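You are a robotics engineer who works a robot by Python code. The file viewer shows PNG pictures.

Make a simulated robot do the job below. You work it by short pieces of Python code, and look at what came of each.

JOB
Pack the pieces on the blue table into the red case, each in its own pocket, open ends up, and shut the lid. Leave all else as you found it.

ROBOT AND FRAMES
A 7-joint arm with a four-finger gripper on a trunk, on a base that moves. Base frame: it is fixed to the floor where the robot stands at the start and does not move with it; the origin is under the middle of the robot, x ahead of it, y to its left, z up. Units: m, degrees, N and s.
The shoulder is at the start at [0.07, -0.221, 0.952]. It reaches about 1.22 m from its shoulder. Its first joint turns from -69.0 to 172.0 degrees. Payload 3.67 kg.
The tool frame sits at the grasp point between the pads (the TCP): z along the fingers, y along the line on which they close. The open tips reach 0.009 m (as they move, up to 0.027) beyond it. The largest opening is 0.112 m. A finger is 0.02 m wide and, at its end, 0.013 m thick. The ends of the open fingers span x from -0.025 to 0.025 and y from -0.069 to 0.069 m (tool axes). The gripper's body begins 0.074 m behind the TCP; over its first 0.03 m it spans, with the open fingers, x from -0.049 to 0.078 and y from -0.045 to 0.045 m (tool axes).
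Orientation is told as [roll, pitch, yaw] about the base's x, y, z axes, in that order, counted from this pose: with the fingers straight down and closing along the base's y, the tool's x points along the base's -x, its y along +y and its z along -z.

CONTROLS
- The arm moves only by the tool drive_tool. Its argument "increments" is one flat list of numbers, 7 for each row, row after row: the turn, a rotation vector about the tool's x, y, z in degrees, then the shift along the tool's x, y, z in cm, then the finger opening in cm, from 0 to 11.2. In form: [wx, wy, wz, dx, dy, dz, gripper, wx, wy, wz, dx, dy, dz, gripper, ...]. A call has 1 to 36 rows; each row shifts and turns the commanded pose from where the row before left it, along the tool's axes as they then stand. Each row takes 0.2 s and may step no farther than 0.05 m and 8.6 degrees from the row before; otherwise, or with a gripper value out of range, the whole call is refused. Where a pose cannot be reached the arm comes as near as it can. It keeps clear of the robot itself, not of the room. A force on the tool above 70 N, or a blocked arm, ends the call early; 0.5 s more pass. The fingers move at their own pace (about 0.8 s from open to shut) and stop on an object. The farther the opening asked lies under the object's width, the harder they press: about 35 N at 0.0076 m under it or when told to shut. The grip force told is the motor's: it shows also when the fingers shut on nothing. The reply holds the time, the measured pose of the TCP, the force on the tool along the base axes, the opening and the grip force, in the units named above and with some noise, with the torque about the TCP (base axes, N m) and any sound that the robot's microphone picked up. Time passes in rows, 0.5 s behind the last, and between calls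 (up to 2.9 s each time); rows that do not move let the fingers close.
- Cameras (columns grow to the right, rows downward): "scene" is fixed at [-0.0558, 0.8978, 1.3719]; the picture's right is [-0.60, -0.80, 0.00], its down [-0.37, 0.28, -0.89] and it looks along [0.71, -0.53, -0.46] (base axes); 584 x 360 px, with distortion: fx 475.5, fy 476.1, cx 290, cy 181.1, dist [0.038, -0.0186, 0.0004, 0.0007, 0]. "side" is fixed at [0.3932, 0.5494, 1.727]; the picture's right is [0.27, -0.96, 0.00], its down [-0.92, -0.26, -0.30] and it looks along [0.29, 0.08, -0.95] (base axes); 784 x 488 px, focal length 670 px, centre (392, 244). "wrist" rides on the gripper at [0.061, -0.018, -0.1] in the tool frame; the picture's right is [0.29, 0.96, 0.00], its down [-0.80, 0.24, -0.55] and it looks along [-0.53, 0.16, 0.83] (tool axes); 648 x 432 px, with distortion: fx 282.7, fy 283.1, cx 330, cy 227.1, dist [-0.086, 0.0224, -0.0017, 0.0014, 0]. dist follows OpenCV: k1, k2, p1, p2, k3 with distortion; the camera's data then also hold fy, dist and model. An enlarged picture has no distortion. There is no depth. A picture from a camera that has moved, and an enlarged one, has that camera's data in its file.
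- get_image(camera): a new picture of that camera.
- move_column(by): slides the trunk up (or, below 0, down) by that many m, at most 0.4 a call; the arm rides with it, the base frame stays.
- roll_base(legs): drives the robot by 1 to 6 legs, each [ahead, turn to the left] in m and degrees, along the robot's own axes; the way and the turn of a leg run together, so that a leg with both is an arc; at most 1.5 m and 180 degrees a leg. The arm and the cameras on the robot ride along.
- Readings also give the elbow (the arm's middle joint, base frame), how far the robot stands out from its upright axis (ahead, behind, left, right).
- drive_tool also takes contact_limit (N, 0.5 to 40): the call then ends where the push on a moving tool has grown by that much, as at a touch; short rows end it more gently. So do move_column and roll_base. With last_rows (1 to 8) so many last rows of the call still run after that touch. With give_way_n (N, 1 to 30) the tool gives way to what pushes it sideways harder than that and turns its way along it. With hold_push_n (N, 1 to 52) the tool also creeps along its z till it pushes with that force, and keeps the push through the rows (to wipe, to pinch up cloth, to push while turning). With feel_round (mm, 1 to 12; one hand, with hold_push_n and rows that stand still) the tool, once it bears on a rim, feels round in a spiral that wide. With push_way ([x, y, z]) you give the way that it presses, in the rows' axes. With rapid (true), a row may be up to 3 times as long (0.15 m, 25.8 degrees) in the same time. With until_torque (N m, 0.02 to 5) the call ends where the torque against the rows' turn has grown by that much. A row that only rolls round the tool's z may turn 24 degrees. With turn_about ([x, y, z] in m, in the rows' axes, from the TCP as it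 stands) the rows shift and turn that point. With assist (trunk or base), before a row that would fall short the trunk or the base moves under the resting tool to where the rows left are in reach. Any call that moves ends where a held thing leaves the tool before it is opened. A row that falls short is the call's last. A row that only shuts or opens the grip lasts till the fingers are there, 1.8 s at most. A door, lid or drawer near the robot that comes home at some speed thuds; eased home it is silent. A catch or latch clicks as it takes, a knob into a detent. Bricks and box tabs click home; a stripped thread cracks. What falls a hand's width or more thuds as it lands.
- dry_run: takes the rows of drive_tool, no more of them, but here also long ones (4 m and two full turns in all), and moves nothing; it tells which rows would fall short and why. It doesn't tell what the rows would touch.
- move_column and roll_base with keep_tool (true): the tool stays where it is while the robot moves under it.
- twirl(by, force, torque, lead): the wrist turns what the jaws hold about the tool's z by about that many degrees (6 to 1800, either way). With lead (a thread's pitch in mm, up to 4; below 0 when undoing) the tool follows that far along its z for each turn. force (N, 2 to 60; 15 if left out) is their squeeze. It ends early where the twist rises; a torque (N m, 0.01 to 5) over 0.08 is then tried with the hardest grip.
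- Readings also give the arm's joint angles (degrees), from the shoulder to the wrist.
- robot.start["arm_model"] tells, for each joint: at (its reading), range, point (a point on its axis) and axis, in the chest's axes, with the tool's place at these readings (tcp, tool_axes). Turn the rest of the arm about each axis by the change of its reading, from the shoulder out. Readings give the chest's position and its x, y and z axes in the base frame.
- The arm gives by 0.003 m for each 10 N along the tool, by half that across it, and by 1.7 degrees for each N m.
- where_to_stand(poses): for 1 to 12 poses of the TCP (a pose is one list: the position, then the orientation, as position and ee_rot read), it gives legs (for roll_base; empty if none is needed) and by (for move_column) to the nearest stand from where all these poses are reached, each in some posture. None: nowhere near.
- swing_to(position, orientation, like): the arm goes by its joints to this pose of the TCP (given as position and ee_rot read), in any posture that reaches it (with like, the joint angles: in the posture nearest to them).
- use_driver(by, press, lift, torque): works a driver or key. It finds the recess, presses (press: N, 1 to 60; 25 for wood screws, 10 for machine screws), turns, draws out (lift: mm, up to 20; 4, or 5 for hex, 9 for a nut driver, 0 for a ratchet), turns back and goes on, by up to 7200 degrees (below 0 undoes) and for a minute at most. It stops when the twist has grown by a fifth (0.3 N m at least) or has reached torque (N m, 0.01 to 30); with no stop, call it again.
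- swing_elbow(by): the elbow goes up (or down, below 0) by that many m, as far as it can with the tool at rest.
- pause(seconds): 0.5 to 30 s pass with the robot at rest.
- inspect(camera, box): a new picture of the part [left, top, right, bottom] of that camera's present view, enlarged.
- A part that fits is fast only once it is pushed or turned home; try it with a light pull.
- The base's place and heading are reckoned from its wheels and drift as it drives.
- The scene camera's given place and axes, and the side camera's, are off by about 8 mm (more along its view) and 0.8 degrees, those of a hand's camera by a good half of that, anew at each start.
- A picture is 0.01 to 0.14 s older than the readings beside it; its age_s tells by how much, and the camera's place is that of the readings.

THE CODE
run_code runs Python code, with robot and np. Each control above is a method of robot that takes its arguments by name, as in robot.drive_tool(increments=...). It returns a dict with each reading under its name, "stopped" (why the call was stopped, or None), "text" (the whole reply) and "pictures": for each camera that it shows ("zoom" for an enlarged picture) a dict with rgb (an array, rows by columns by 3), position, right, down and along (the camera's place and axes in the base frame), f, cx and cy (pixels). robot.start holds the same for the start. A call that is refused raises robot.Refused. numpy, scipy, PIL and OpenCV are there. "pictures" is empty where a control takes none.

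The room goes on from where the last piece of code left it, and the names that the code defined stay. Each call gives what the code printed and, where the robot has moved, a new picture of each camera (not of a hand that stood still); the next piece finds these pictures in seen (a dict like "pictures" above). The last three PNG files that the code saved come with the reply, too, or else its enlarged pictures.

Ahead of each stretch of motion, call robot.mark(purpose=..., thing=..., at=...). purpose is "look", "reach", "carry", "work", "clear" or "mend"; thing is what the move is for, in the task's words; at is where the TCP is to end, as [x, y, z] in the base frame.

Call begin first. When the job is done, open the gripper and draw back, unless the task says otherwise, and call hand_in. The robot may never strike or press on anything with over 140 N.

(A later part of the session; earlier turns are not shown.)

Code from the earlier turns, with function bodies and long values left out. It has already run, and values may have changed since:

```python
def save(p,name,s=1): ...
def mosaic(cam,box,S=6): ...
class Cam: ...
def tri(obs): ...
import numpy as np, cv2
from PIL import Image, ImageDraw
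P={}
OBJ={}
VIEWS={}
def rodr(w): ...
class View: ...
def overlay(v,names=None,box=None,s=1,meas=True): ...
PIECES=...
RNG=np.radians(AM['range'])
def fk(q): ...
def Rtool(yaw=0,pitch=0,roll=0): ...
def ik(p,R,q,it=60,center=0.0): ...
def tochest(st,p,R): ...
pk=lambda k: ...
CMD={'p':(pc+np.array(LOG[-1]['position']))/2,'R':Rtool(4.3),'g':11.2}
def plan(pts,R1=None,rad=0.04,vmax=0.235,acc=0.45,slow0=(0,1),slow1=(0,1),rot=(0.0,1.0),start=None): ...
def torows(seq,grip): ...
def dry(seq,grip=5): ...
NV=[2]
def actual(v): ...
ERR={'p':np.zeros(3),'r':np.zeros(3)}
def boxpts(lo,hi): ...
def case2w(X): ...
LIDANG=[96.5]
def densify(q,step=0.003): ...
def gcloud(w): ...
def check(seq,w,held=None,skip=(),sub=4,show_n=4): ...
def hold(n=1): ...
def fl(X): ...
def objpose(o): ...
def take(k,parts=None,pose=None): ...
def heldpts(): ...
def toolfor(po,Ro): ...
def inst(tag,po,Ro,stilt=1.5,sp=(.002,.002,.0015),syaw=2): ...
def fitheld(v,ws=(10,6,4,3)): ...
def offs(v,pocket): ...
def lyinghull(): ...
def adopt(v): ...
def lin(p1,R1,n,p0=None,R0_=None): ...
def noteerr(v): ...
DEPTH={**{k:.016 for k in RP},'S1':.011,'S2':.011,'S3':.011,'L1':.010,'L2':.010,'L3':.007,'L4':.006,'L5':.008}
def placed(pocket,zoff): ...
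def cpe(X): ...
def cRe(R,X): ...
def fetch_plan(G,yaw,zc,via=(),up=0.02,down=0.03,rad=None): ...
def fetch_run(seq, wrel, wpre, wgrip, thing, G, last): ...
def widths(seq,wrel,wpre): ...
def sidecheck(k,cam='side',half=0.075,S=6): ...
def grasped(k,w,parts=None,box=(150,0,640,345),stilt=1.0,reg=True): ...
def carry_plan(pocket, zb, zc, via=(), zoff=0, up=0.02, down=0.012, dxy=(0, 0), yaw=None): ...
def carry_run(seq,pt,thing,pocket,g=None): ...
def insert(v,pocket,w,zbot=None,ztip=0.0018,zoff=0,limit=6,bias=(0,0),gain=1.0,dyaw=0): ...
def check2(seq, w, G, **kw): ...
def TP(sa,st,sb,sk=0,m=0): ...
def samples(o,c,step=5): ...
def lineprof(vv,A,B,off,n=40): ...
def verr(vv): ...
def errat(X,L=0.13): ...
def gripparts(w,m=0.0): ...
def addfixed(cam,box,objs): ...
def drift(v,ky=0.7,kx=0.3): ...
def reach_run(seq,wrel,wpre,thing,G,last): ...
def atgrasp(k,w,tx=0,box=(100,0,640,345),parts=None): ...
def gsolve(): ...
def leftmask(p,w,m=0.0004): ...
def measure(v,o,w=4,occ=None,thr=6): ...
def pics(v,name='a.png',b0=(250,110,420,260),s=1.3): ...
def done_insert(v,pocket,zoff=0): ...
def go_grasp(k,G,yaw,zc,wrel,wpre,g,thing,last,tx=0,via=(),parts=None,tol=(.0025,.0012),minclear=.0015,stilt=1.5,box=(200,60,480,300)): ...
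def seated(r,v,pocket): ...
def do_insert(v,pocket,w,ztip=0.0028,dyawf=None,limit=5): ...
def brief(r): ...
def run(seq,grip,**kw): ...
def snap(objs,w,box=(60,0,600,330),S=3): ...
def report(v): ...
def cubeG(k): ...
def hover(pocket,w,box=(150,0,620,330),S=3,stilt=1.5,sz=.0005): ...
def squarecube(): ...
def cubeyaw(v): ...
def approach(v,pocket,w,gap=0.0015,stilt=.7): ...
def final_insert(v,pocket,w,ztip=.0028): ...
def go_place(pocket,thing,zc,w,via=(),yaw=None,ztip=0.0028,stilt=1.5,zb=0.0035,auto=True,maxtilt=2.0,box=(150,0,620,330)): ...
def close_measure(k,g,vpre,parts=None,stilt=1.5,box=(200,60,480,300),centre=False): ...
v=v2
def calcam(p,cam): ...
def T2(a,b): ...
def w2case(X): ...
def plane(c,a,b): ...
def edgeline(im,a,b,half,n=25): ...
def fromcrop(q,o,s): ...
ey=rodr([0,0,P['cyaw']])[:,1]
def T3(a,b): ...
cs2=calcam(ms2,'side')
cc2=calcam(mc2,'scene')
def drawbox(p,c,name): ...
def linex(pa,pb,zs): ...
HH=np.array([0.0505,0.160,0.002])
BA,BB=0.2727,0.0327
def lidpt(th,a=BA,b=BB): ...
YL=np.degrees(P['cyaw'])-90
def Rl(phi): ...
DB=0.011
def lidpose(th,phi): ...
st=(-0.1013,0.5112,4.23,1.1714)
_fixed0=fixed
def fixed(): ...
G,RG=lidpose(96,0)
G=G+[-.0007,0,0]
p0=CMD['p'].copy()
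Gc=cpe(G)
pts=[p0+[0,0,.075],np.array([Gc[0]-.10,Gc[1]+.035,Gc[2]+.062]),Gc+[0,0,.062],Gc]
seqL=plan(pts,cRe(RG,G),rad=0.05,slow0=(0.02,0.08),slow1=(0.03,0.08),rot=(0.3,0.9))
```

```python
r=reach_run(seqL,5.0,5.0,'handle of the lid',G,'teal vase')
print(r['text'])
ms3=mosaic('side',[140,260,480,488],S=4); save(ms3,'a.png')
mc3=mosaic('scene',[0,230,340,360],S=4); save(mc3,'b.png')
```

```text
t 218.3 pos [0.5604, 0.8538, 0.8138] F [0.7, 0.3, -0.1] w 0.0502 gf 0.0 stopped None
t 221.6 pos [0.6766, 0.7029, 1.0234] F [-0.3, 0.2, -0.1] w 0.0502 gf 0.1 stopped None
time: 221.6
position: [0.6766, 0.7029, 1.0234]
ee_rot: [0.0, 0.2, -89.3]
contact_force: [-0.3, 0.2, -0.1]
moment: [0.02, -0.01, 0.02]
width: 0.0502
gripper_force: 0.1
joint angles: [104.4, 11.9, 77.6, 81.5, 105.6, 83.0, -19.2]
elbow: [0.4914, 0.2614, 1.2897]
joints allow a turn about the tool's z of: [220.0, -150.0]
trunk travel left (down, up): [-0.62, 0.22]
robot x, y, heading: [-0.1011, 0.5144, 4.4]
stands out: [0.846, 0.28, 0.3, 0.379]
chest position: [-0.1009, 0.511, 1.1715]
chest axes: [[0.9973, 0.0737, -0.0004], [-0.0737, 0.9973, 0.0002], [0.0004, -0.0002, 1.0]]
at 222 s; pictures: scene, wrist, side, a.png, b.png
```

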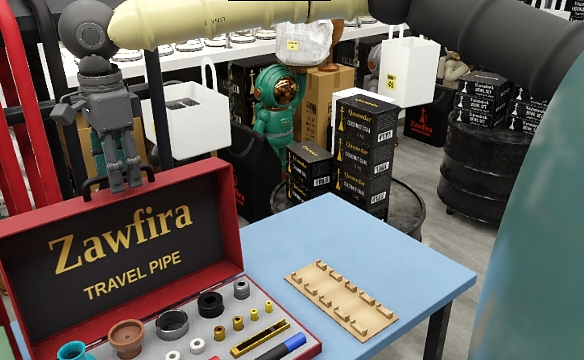

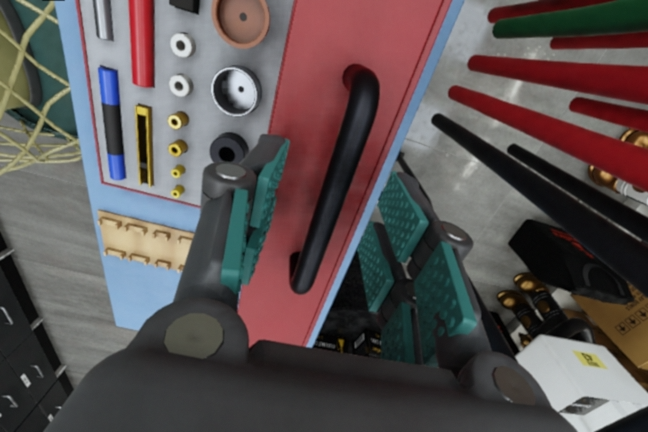

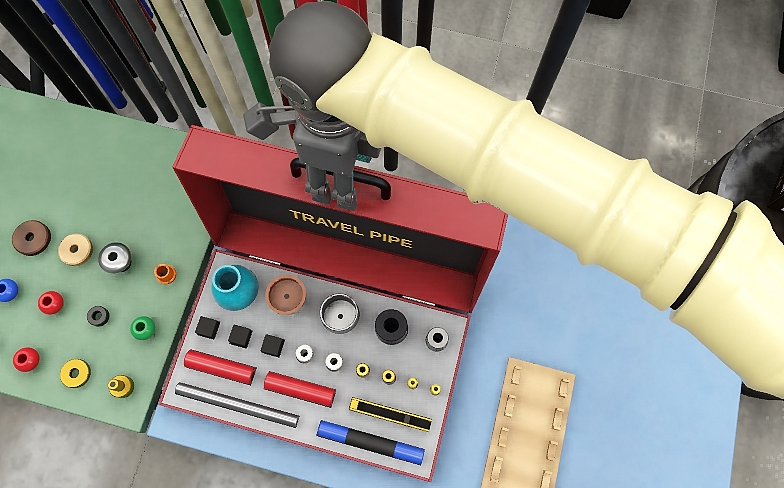

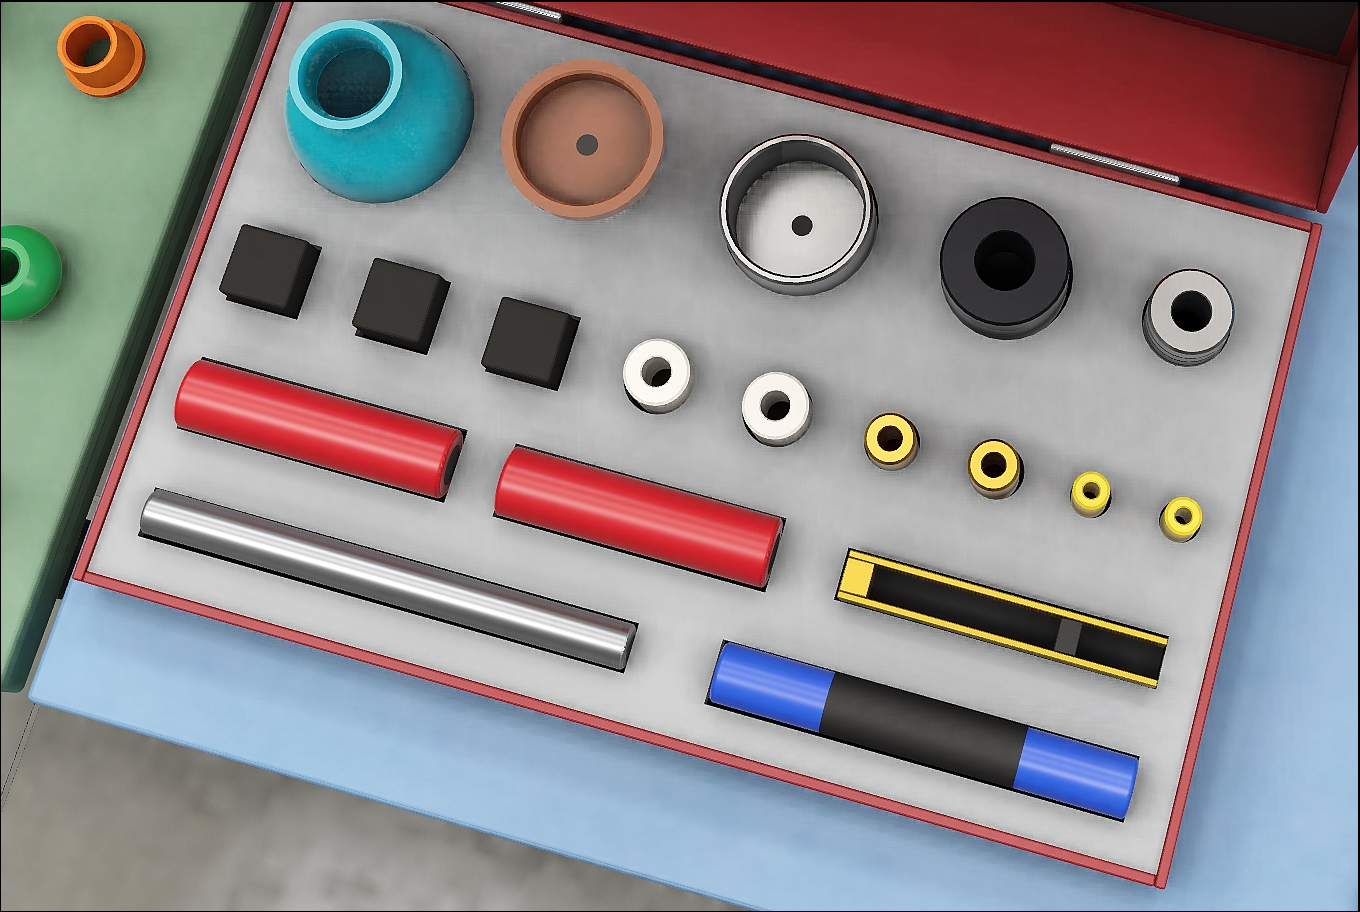

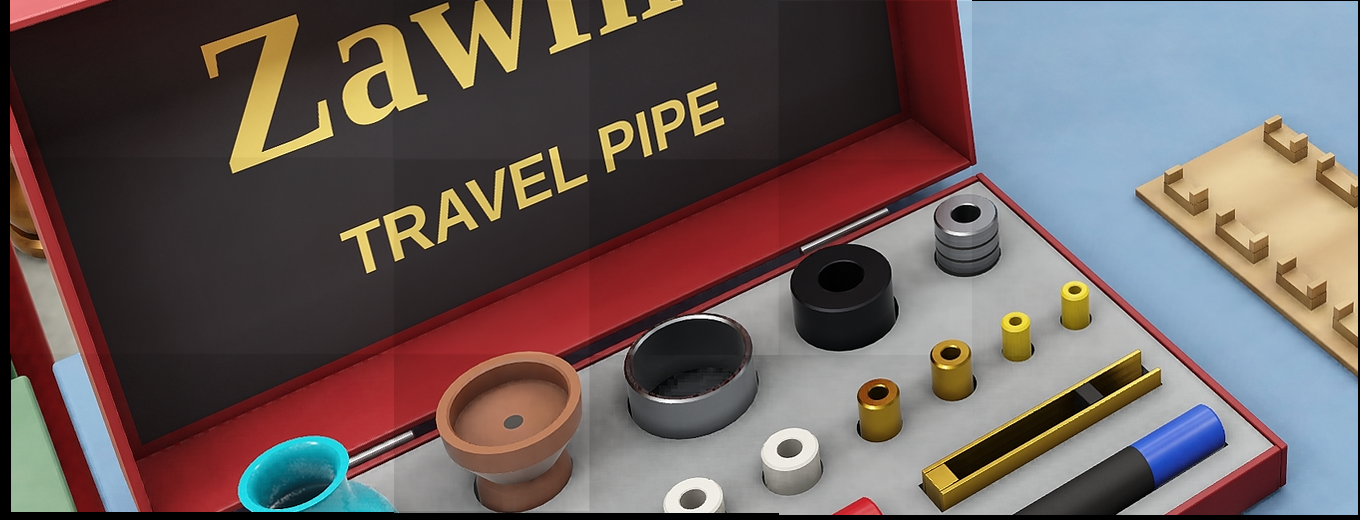

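```python
NV[0]+=1; vs=View(f'si{NV[0]}',ms3,Cam,'side',objs=list(PIECES)); VIEWS.pop(vs.name)
NV[0]+=1; vc=View(f'sc{NV[0]}',mc3,Cam,'scene',objs=list(PIECES)); VIEWS.pop(vc.name)
overlay(vs).save('a.png'); overlay(vc).save('b.png')
X,e=tri([(vs.camera(),np.array([345.5,73.])),(vc.camera(),np.array([293.5,473.]))]); print('vase rim',X,e,'base depth',(X[2]-P['vase.h']-P['zf'])*1000,'off',(X-pk('P1'))[:2]*1000)
X,e=tri([(vs.camera(),np.array([583,139.])),(vc.camera(),np.array([508.5,403.]))]); print('bowl rim',X,e,'base depth',(X[2]-P['bowl.h']-P['zf'])*1000,'off',(X-pk('P2'))[:2]*1000)
for k in PIECES: print(k,round((objpose(OBJ[k])[0][2]-P['zf'])*1000,1),end='; ')
print(DEPTH)
vw=snap([],0.05,box=(150,20,520,340),S=3); cw=vw.camera()
im=np.ascontiguousarray(vw.p['rgb']).copy()
for q in cw.proj(fixed()['bar']): cv2.circle(im,tuple(int(a) for a in q),2,(0,255,0),-1)
Lc=case2w(np.array([[-.2427,-.04,0],[-.2427,.36,0],[-.2427,.36,.0615],[-.2427,-.04,.0615]])@rodr([0,np.radians(96),0]).T+[HH[0],0,HH[2]])
for i in (0,2):
    for t in np.linspace(.05,.75,40):
        q=cw.proj((Lc[0]+(Lc[1]-Lc[0])*t if i==0 else Lc[3]+(Lc[2]-Lc[3])*t)[None])[0]; cv2.circle(im,tuple(int(a) for a in q),2,(0,255,255),-1)
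for y in np.linspace(.115,.205,12):
    c0=lidpt(96)+ey*(y-.16); d=c0-cw.t; n=np.cross(d,ey); n/=np.linalg.norm(n)
    for s_ in(-1,1): cv2.circle(im,tuple(int(a) for a in cw.proj((c0+s_*n*.0059)[None])[0]),2,(255,255,0),-1)
Image.fromarray(im).save('c.png'); print(actual(vw)[0], G)
```

```text
vase rim [0.561  0.8409 0.8013] [np.float64(4.0735948164587564e-05), np.float64(4.073594816447288e-05)] base depth -15.679705090829943 off [-0.1489 -0.5028]
bowl rim [0.5644 0.7568 0.7835] [np.float64(0.0003147612183713562), np.float64(0.00031476121837108374)] base depth -18.34632912954848 off [ 0.37   -0.7321]
red2+ 2.4; red1+ 2.4; tongs+ -7.2; blue+ 2.5; stem+ 1.9; y2+ -16.0; y1+ -16.0; b2+ -16.0; b1+ -16.0; w2+ -16.0; w1+ -16.0; c1+ -11.0; c2+ -11.0; c3+ -11.0; diff+ -16.0; blk+ -16.0; cup+ -16.0; bowl+ -16.0; bowl+bowlrim -16.0; vase+ -16.0; vase+vaserim -16.0; {'P1': 0.016, 'P2': 0.016, 'P3': 0.016, 'P4': 0.016, 'P5': 0.016, 'R1': 0.016, 'R2': 0.016, 'R3': 0.016, 'R4': 0.016, 'R5': 0.016, 'R6': 0.016, 'S1': 0.011, 'S2': 0.011, 'S3': 0.011, 'L1': 0.01, 'L2': 0.01, 'L3': 0.007, 'L4': 0.006, 'L5': 0.008}
[0.676  0.6909 1.0222] [0.6756 0.6927 1.0234]
at 222 s; pictures: a.png, b.png, c.png
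```

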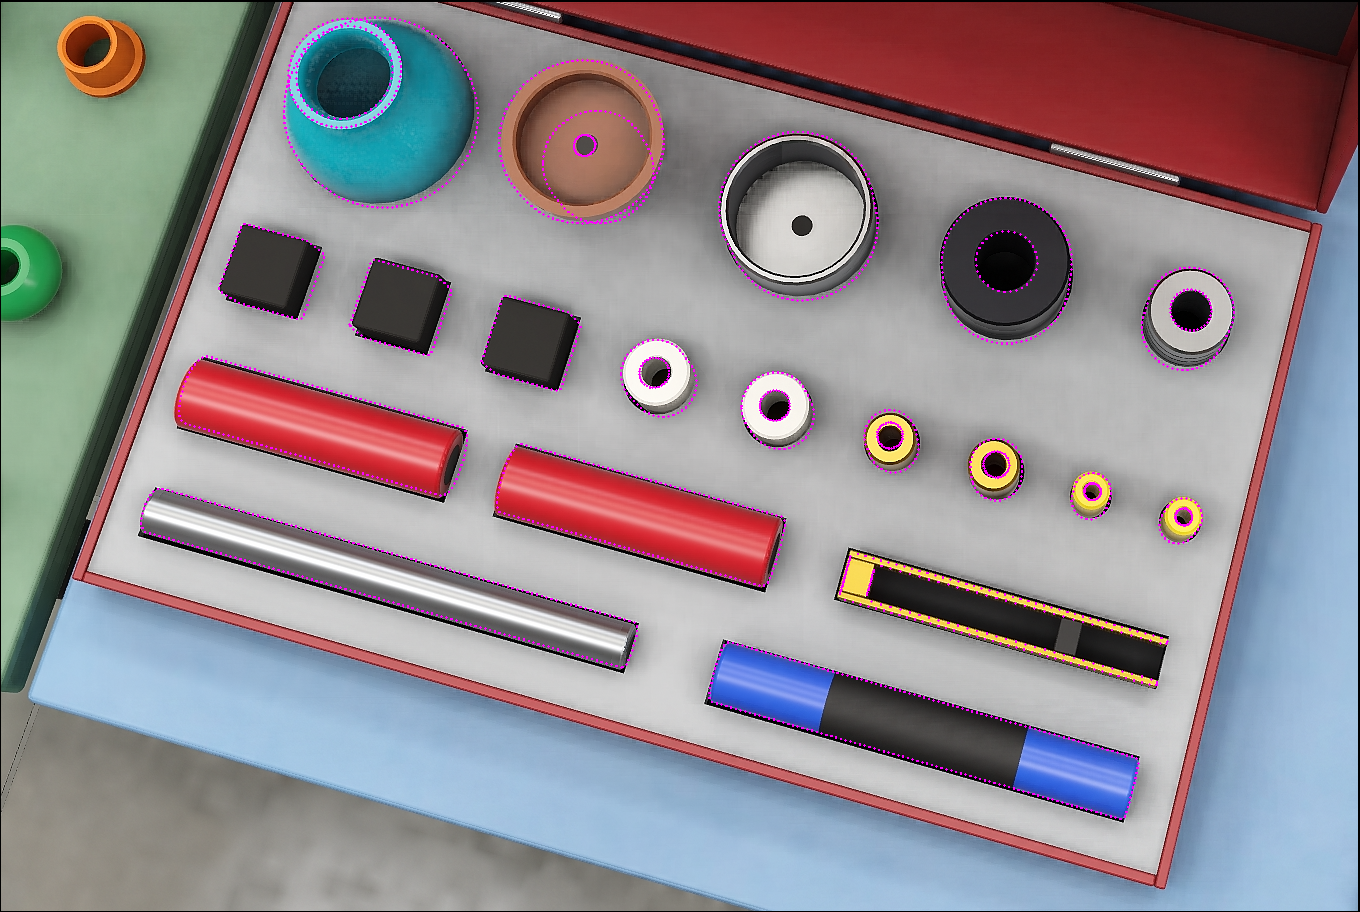

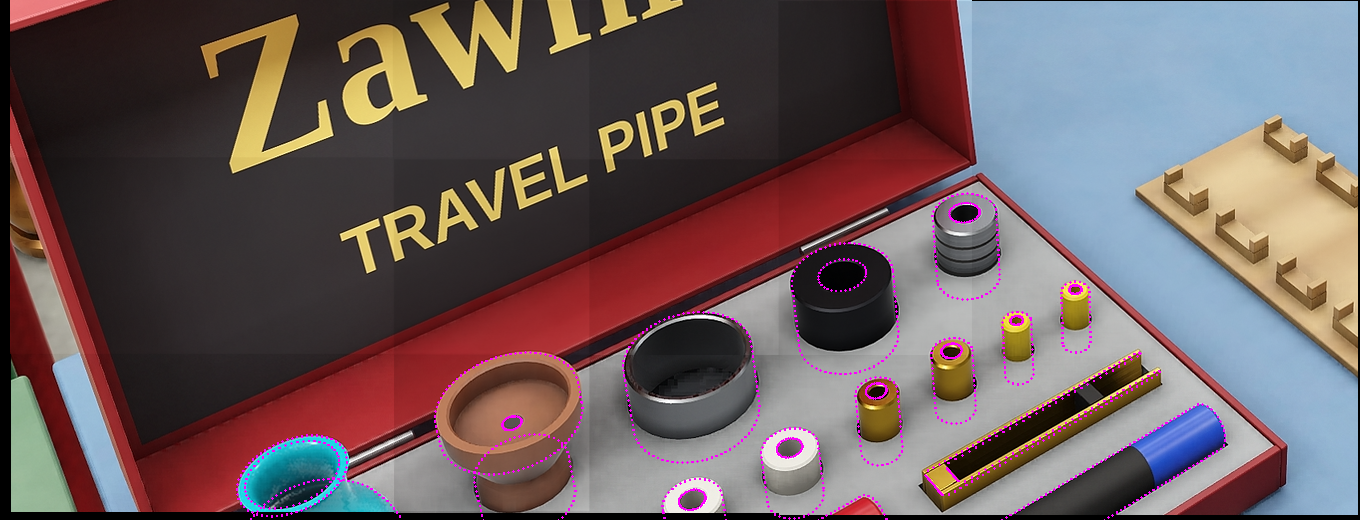

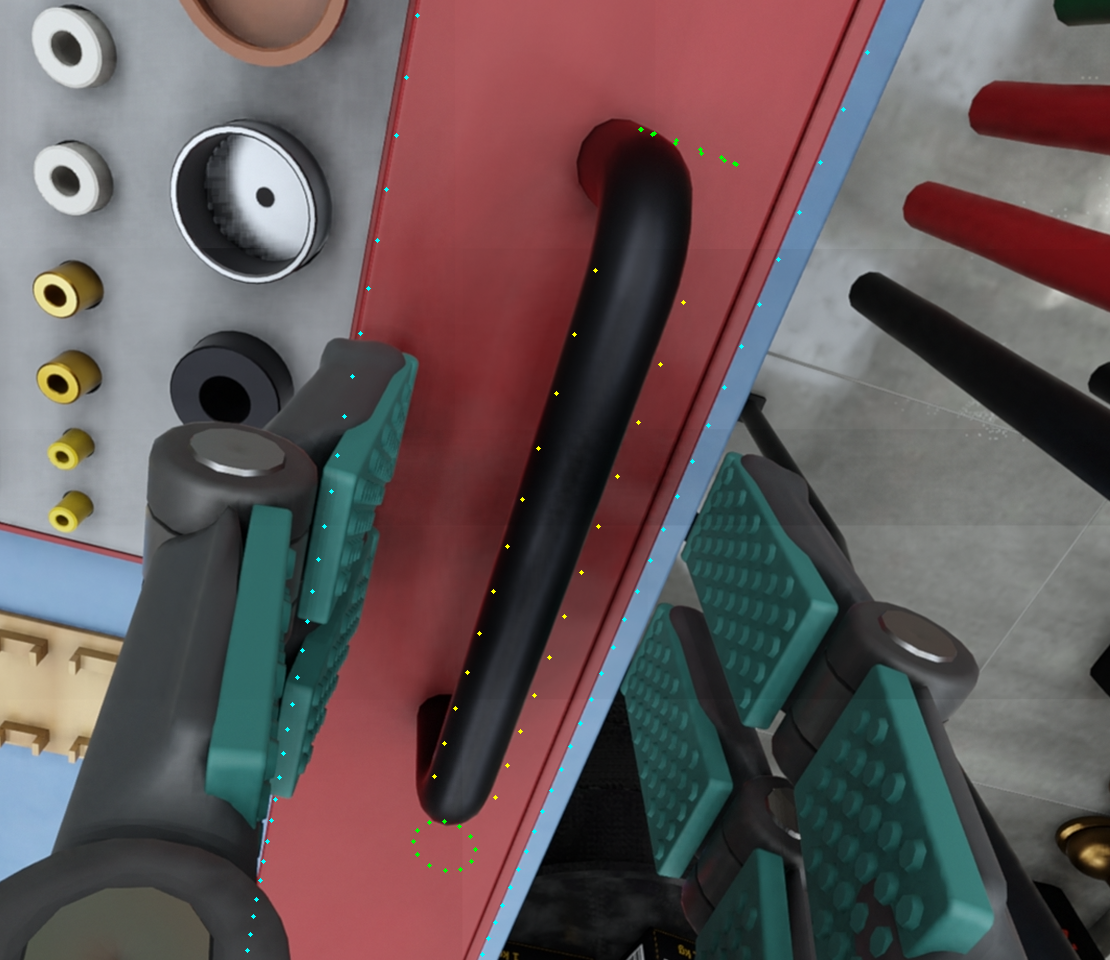

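```python
pg=CMD['p']+[-0.001,0,0]
robot.mark(purpose='reach',thing='handle of the lid',at=fl(pg))
r=run([(pg,CMD['R'],0)]*3,0.7); print(r['text'])
PH1=55
def arcpose(th):
    u=(96-th)/96; p,R=lidpose(th,PH1*min(u,1)); return cpe(p),cRe(R,p)
dl=CMD['p']-arcpose(96)[0]; print('offset mm',dl*1000)
def arcseq(ths):
    out=[]
    for th in ths:
        p,R=arcpose(th); u=np.clip((96-th)/96,0,1); out.append((p+dl*(1-u),R,0))
    return out
n=22; tt=np.arange(1,n+1)/n; prof=0.5*(tt-np.sin(2*np.pi*tt)/(2*np.pi))+0.5*(tt*tt*(3-2*tt))
ths=96-91*prof; seqA=arcseq(ths); rows=torows(seqA,0.7); print(np.round(ths,1)); print(np.abs(rows).max(0))
pe,Re=arcpose(0)
dry(seqA+arcseq([0,-.6])+[(pe-Re[:,2]*.05,Re,0),(pe-Re[:,2]*.05+[0,0,.12],Re,0)],0.7)
sv=(CMD['p'].copy(),CMD['R'].copy())
for th,w in((96,.011),(60,.011),(30,.011),(0,.011),(0,.024)):
    LIDANG[0]=th; CMD['p'],CMD['R']=arcpose(th); check(hold(1),w,sub=1)
CMD['p'],CMD['R']=sv; LIDANG[0]=96
```

```text
t 222.3 pos [0.6751, 0.7038, 1.0235] F [1.5, 0.9, 0.1] w 0.0115 gf 18.4 stopped None
time: 222.3
position: [0.6751, 0.7038, 1.0235]
ee_rot: [-0.1, 0.2, -89.2]
contact_force: [1.5, 0.9, 0.1]
mean force: [0.98, 1.36, -0.44]
moment: [0.06, -0.08, -0.09]
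width: 0.0115
gripper_force: 18.4
joint angles: [104.5, 11.9, 77.6, 81.8, 105.6, 83.0, -19.2]
elbow: [0.4914, 0.2614, 1.2897]
joints allow a turn about the tool's z of: [220.0, -150.0]
trunk travel left (down, up): [-0.62, 0.22]
robot x, y, heading: [-0.1011, 0.5144, 4.4]
stands out: [0.844, 0.28, 0.3, 0.379]
chest position: [-0.1008, 0.5111, 1.1715]
chest axes: [[0.9973, 0.0738, -0.0005], [-0.0738, 0.9973, 0.0002], [0.0005, -0.0001, 1.0]]
offset mm [-1.6999 -0.0024 -0.    ]
[95.7 94.7 93.  90.3 86.8 82.5 77.2 71.3 64.7 57.7 50.5 43.3 36.3 29.7 23.8 18.5 14.2 10.7  8.   6.3  5.3  5. ]
[4.1262 0.0008 0.0024 0.0042 3.4912 0.9107 0.7   ]
26 every row is in reach
clearance mm: [('hand-bar', -0.4, 0), ('hand-lid', 13.3, 0)] rows 1
clearance mm: [('hand-bar', -0.4, 0), ('hand-lid', 12.4, 0)] rows 1
clearance mm: [('hand-bar', -0.4, 0), ('hand-lid', 9.3, 0)] rows 1
clearance mm: [('hand-bar', -0.5, 0), ('hand-lid', 7.3, 0), ('hand-wallN', 21.2, 0)] rows 1
clearance mm: [('hand-lid', 2.8, 0), ('hand-bar', 5.9, 0)] rows 1
at 222 s; pictures: scene, wrist, side
```

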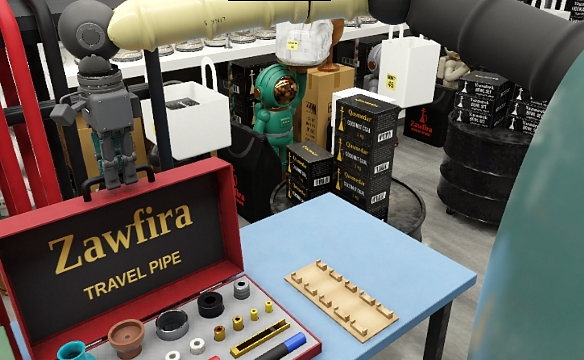

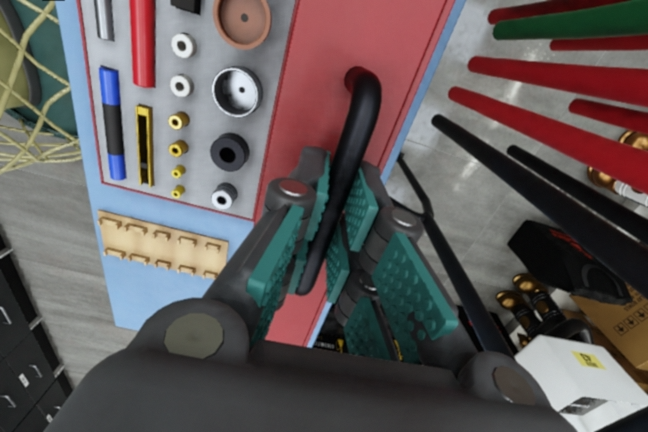

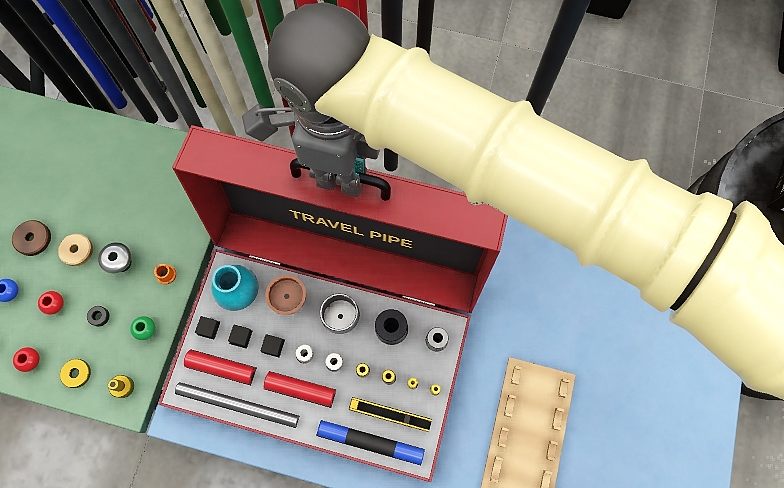

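```python
n=26; tt=np.arange(1,n+1)/n; prof=0.25*(tt-np.sin(2*np.pi*tt)/(2*np.pi))+0.6*(tt*tt*(3-2*tt))+0.15*tt
ths=96-91*prof; seqA=arcseq(ths)
robot.mark(purpose='work',thing='shut the lid',at=fl(arcpose(0)[0]))
r=run(seqA,0.7); print(r['text'])
mc4=mosaic('scene',[0,200,340,360],S=4); save(mc4,'a.png')
```

```text
t 227.9 pos [0.3379, 0.698, 0.8091] F [0.1, -1.3, -2.0] w 0.0115 gf 18.6 stopped None
time: 227.9
position: [0.3379, 0.698, 0.8091]
ee_rot: [52.2, -0.3, -89.2]
contact_force: [0.1, -1.3, -2.0]
moment: [-0.24, -0.13, -0.06]
width: 0.0115
gripper_force: 18.6
joint angles: [102.9, -14.2, 51.9, 129.7, 47.7, 98.1, 66.4]
elbow: [0.4621, 0.4862, 1.2548]
joints allow a turn about the tool's z of: [120.0, -240.0]
trunk travel left (down, up): [-0.62, 0.22]
robot x, y, heading: [-0.1011, 0.5144, 4.4]
stands out: [0.656, 0.28, 0.3, 0.303]
chest position: [-0.1009, 0.5121, 1.1678]
chest axes: [[0.9973, 0.0737, -0.0002], [-0.0737, 0.9973, 0.0001], [0.0002, -0.0001, 1.0]]
at 228 s; pictures: scene, wrist, side, a.png
```

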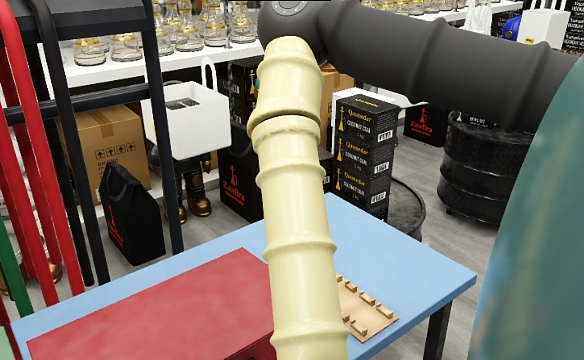

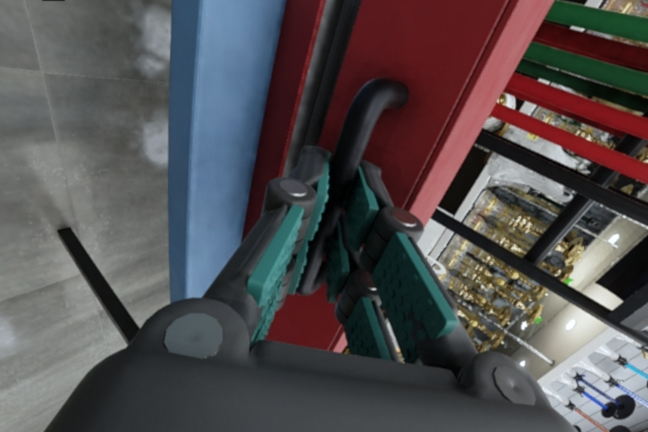

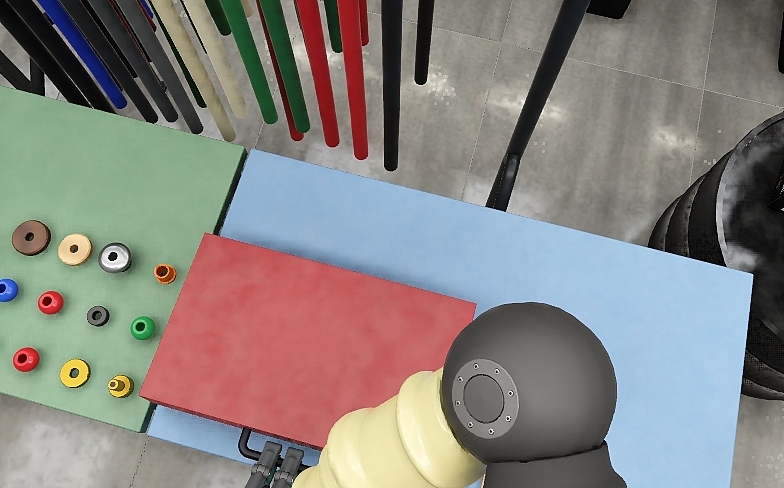

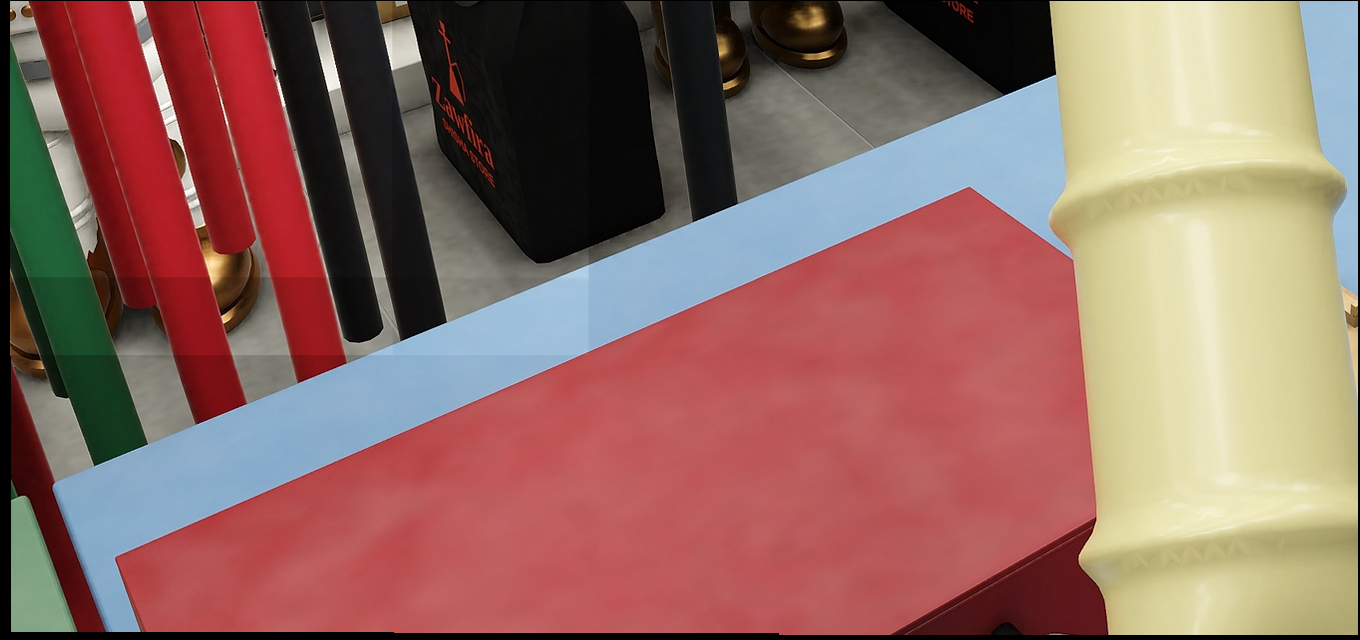

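```python
robot.mark(purpose='work',thing='shut the lid',at=fl(arcpose(0)[0]))
r=run(arcseq([4,3,2,1.2,0.6,0.2,-0.2,-0.55]),0.7,contact_limit=7); print(r['text']); print('shut pose',arcpose(0)[0])
mw=mosaic('wrist',[180,0,480,200],S=4); save(mw,'a.png')
```

```text
t 229.8 pos [0.3338, 0.6988, 0.7861] F [-0.4, -1.3, 1.8] w 0.0115 gf 19.4 stopped stopped in row 7: the force on the tool changed by as much as was asked; the commanded pose now lies on the row's line, as far along as the tool got
  read-cmd [-0.6472 -0.8078  5.1344] time: 229.8
position: [0.3338, 0.6988, 0.7861]
ee_rot: [54.9, -0.3, -88.9]
contact_force: [-0.4, -1.3, 1.8]
moment: [0.11, -0.08, 0.2]
width: 0.0115
gripper_force: 19.4
joint angles: [100.7, -16.7, 48.8, 128.2, 45.5, 100.4, 68.9]
elbow: [0.4582, 0.506, 1.236]
joints allow a turn about the tool's z of: [120.0, -240.0]
trunk travel left (down, up): [-0.617, 0.223]
robot x, y, heading: [-0.1011, 0.5144, 4.4]
stands out: [0.652, 0.28, 0.3, 0.305]
chest position: [-0.1009, 0.512, 1.1677]
chest axes: [[0.9973, 0.0738, -0.0001], [-0.0738, 0.9973, 0.0001], [0.0001, -0.0001, 1.0]]
stopped in row 7: the force on the tool changed by as much as was asked; the commanded pose now lies on the row's line, as far along as the tool got
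time: 229.8
position: [0.3338, 0.6988, 0.7861]
ee_rot: [54.9, -0.3, -88.9]
contact_force: [-0.4, -1.3, 1.8]
moment: [0.11, -0.08, 0.2]
width: 0.0115
gripper_force: 19.4
joint angles: [100.7, -16.7, 48.8, 128.2, 45.5, 100.4, 68.9]
elbow: [0.4582, 0.506, 1.236]
joints allow a turn about the tool's z of: [120.0, -240.0]
trunk travel left (down, up): [-0.617, 0.223]
robot x, y, heading: [-0.1011, 0.5144, 4.4]
stands out: [0.652, 0.28, 0.3, 0.305]
chest position: [-0.1009, 0.512, 1.1677]
chest axes: [[0.9973, 0.0738, -0.0001], [-0.0738, 0.9973, 0.0001], [0.0001, -0.0001, 1.0]]
stopped in row 7: the force on the tool changed by as much as was asked; the commanded pose now lies on the row's line, as far along as the tool got
shut pose [0.3347 0.6996 0.7836]
at 230 s; pictures: scene, wrist, side, a.png
```

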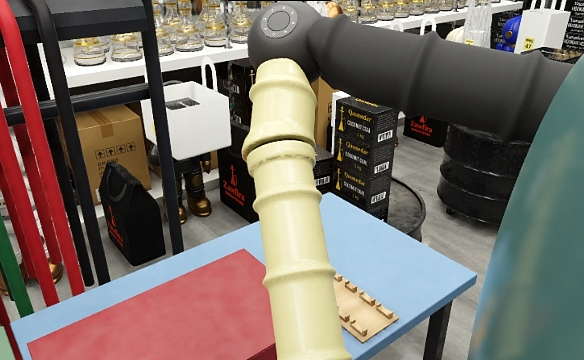

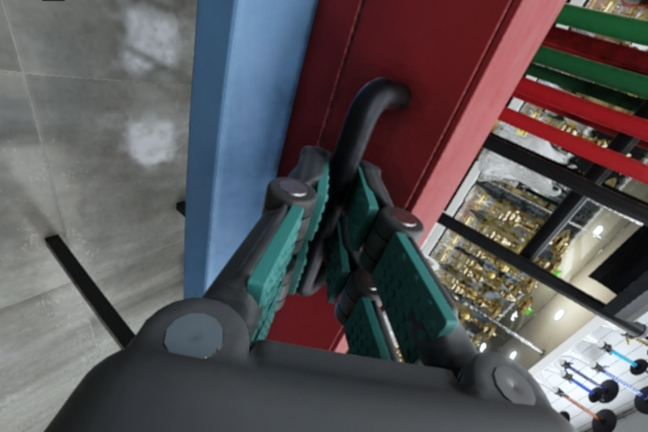

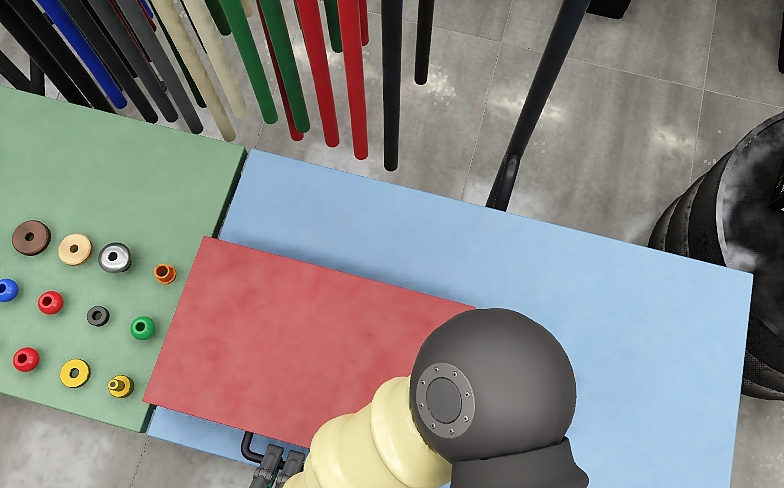

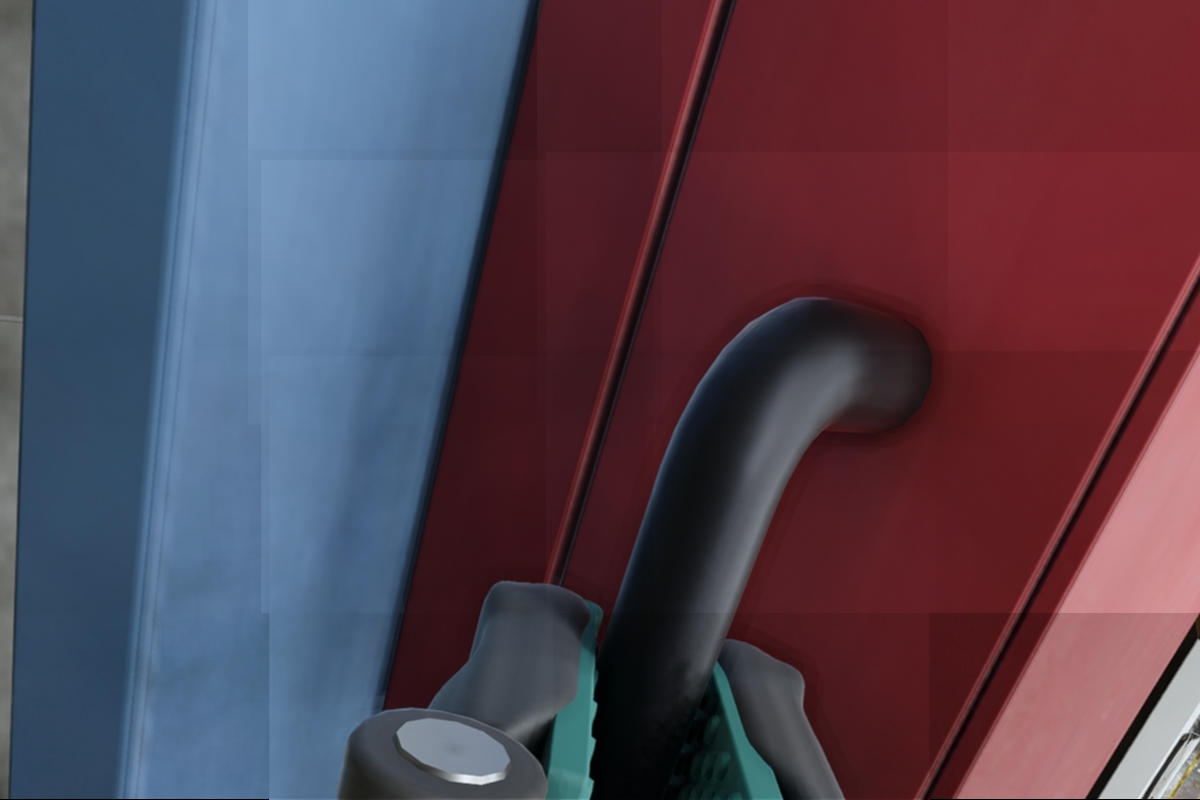

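```python
vw=snap([],0.0115,box=(170,0,580,260),S=4); cw=vw.camera(); save(vw.p,'a.png',0.9)
print(vw.p['rgb'].shape, cw.t, actual(vw)[0])
z=robot.inspect(camera='wrist',box=[300,20,408,92])['pictures']['zoom']; save(z,'b.png',2)
ms5=mosaic('side',[125,215,345,470],S=5); cs5=calcam(ms5,'side')
mc5=mosaic('scene',[0,235,290,360],S=5); cc5=calcam(mc5,'scene')
S_=Image.new('RGB',(1450,1275+625)); S_.paste(Image.fromarray(ms5['rgb']),(0,0)); S_.paste(Image.fromarray(mc5['rgb']),(0,1275)); S_.save('c.png')
```

```text
(1040, 1640, 3) [0.2396 0.7525 0.8278] [0.3352 0.6882 0.7857]
at 230 s; pictures: a.png, b.png, c.png
```

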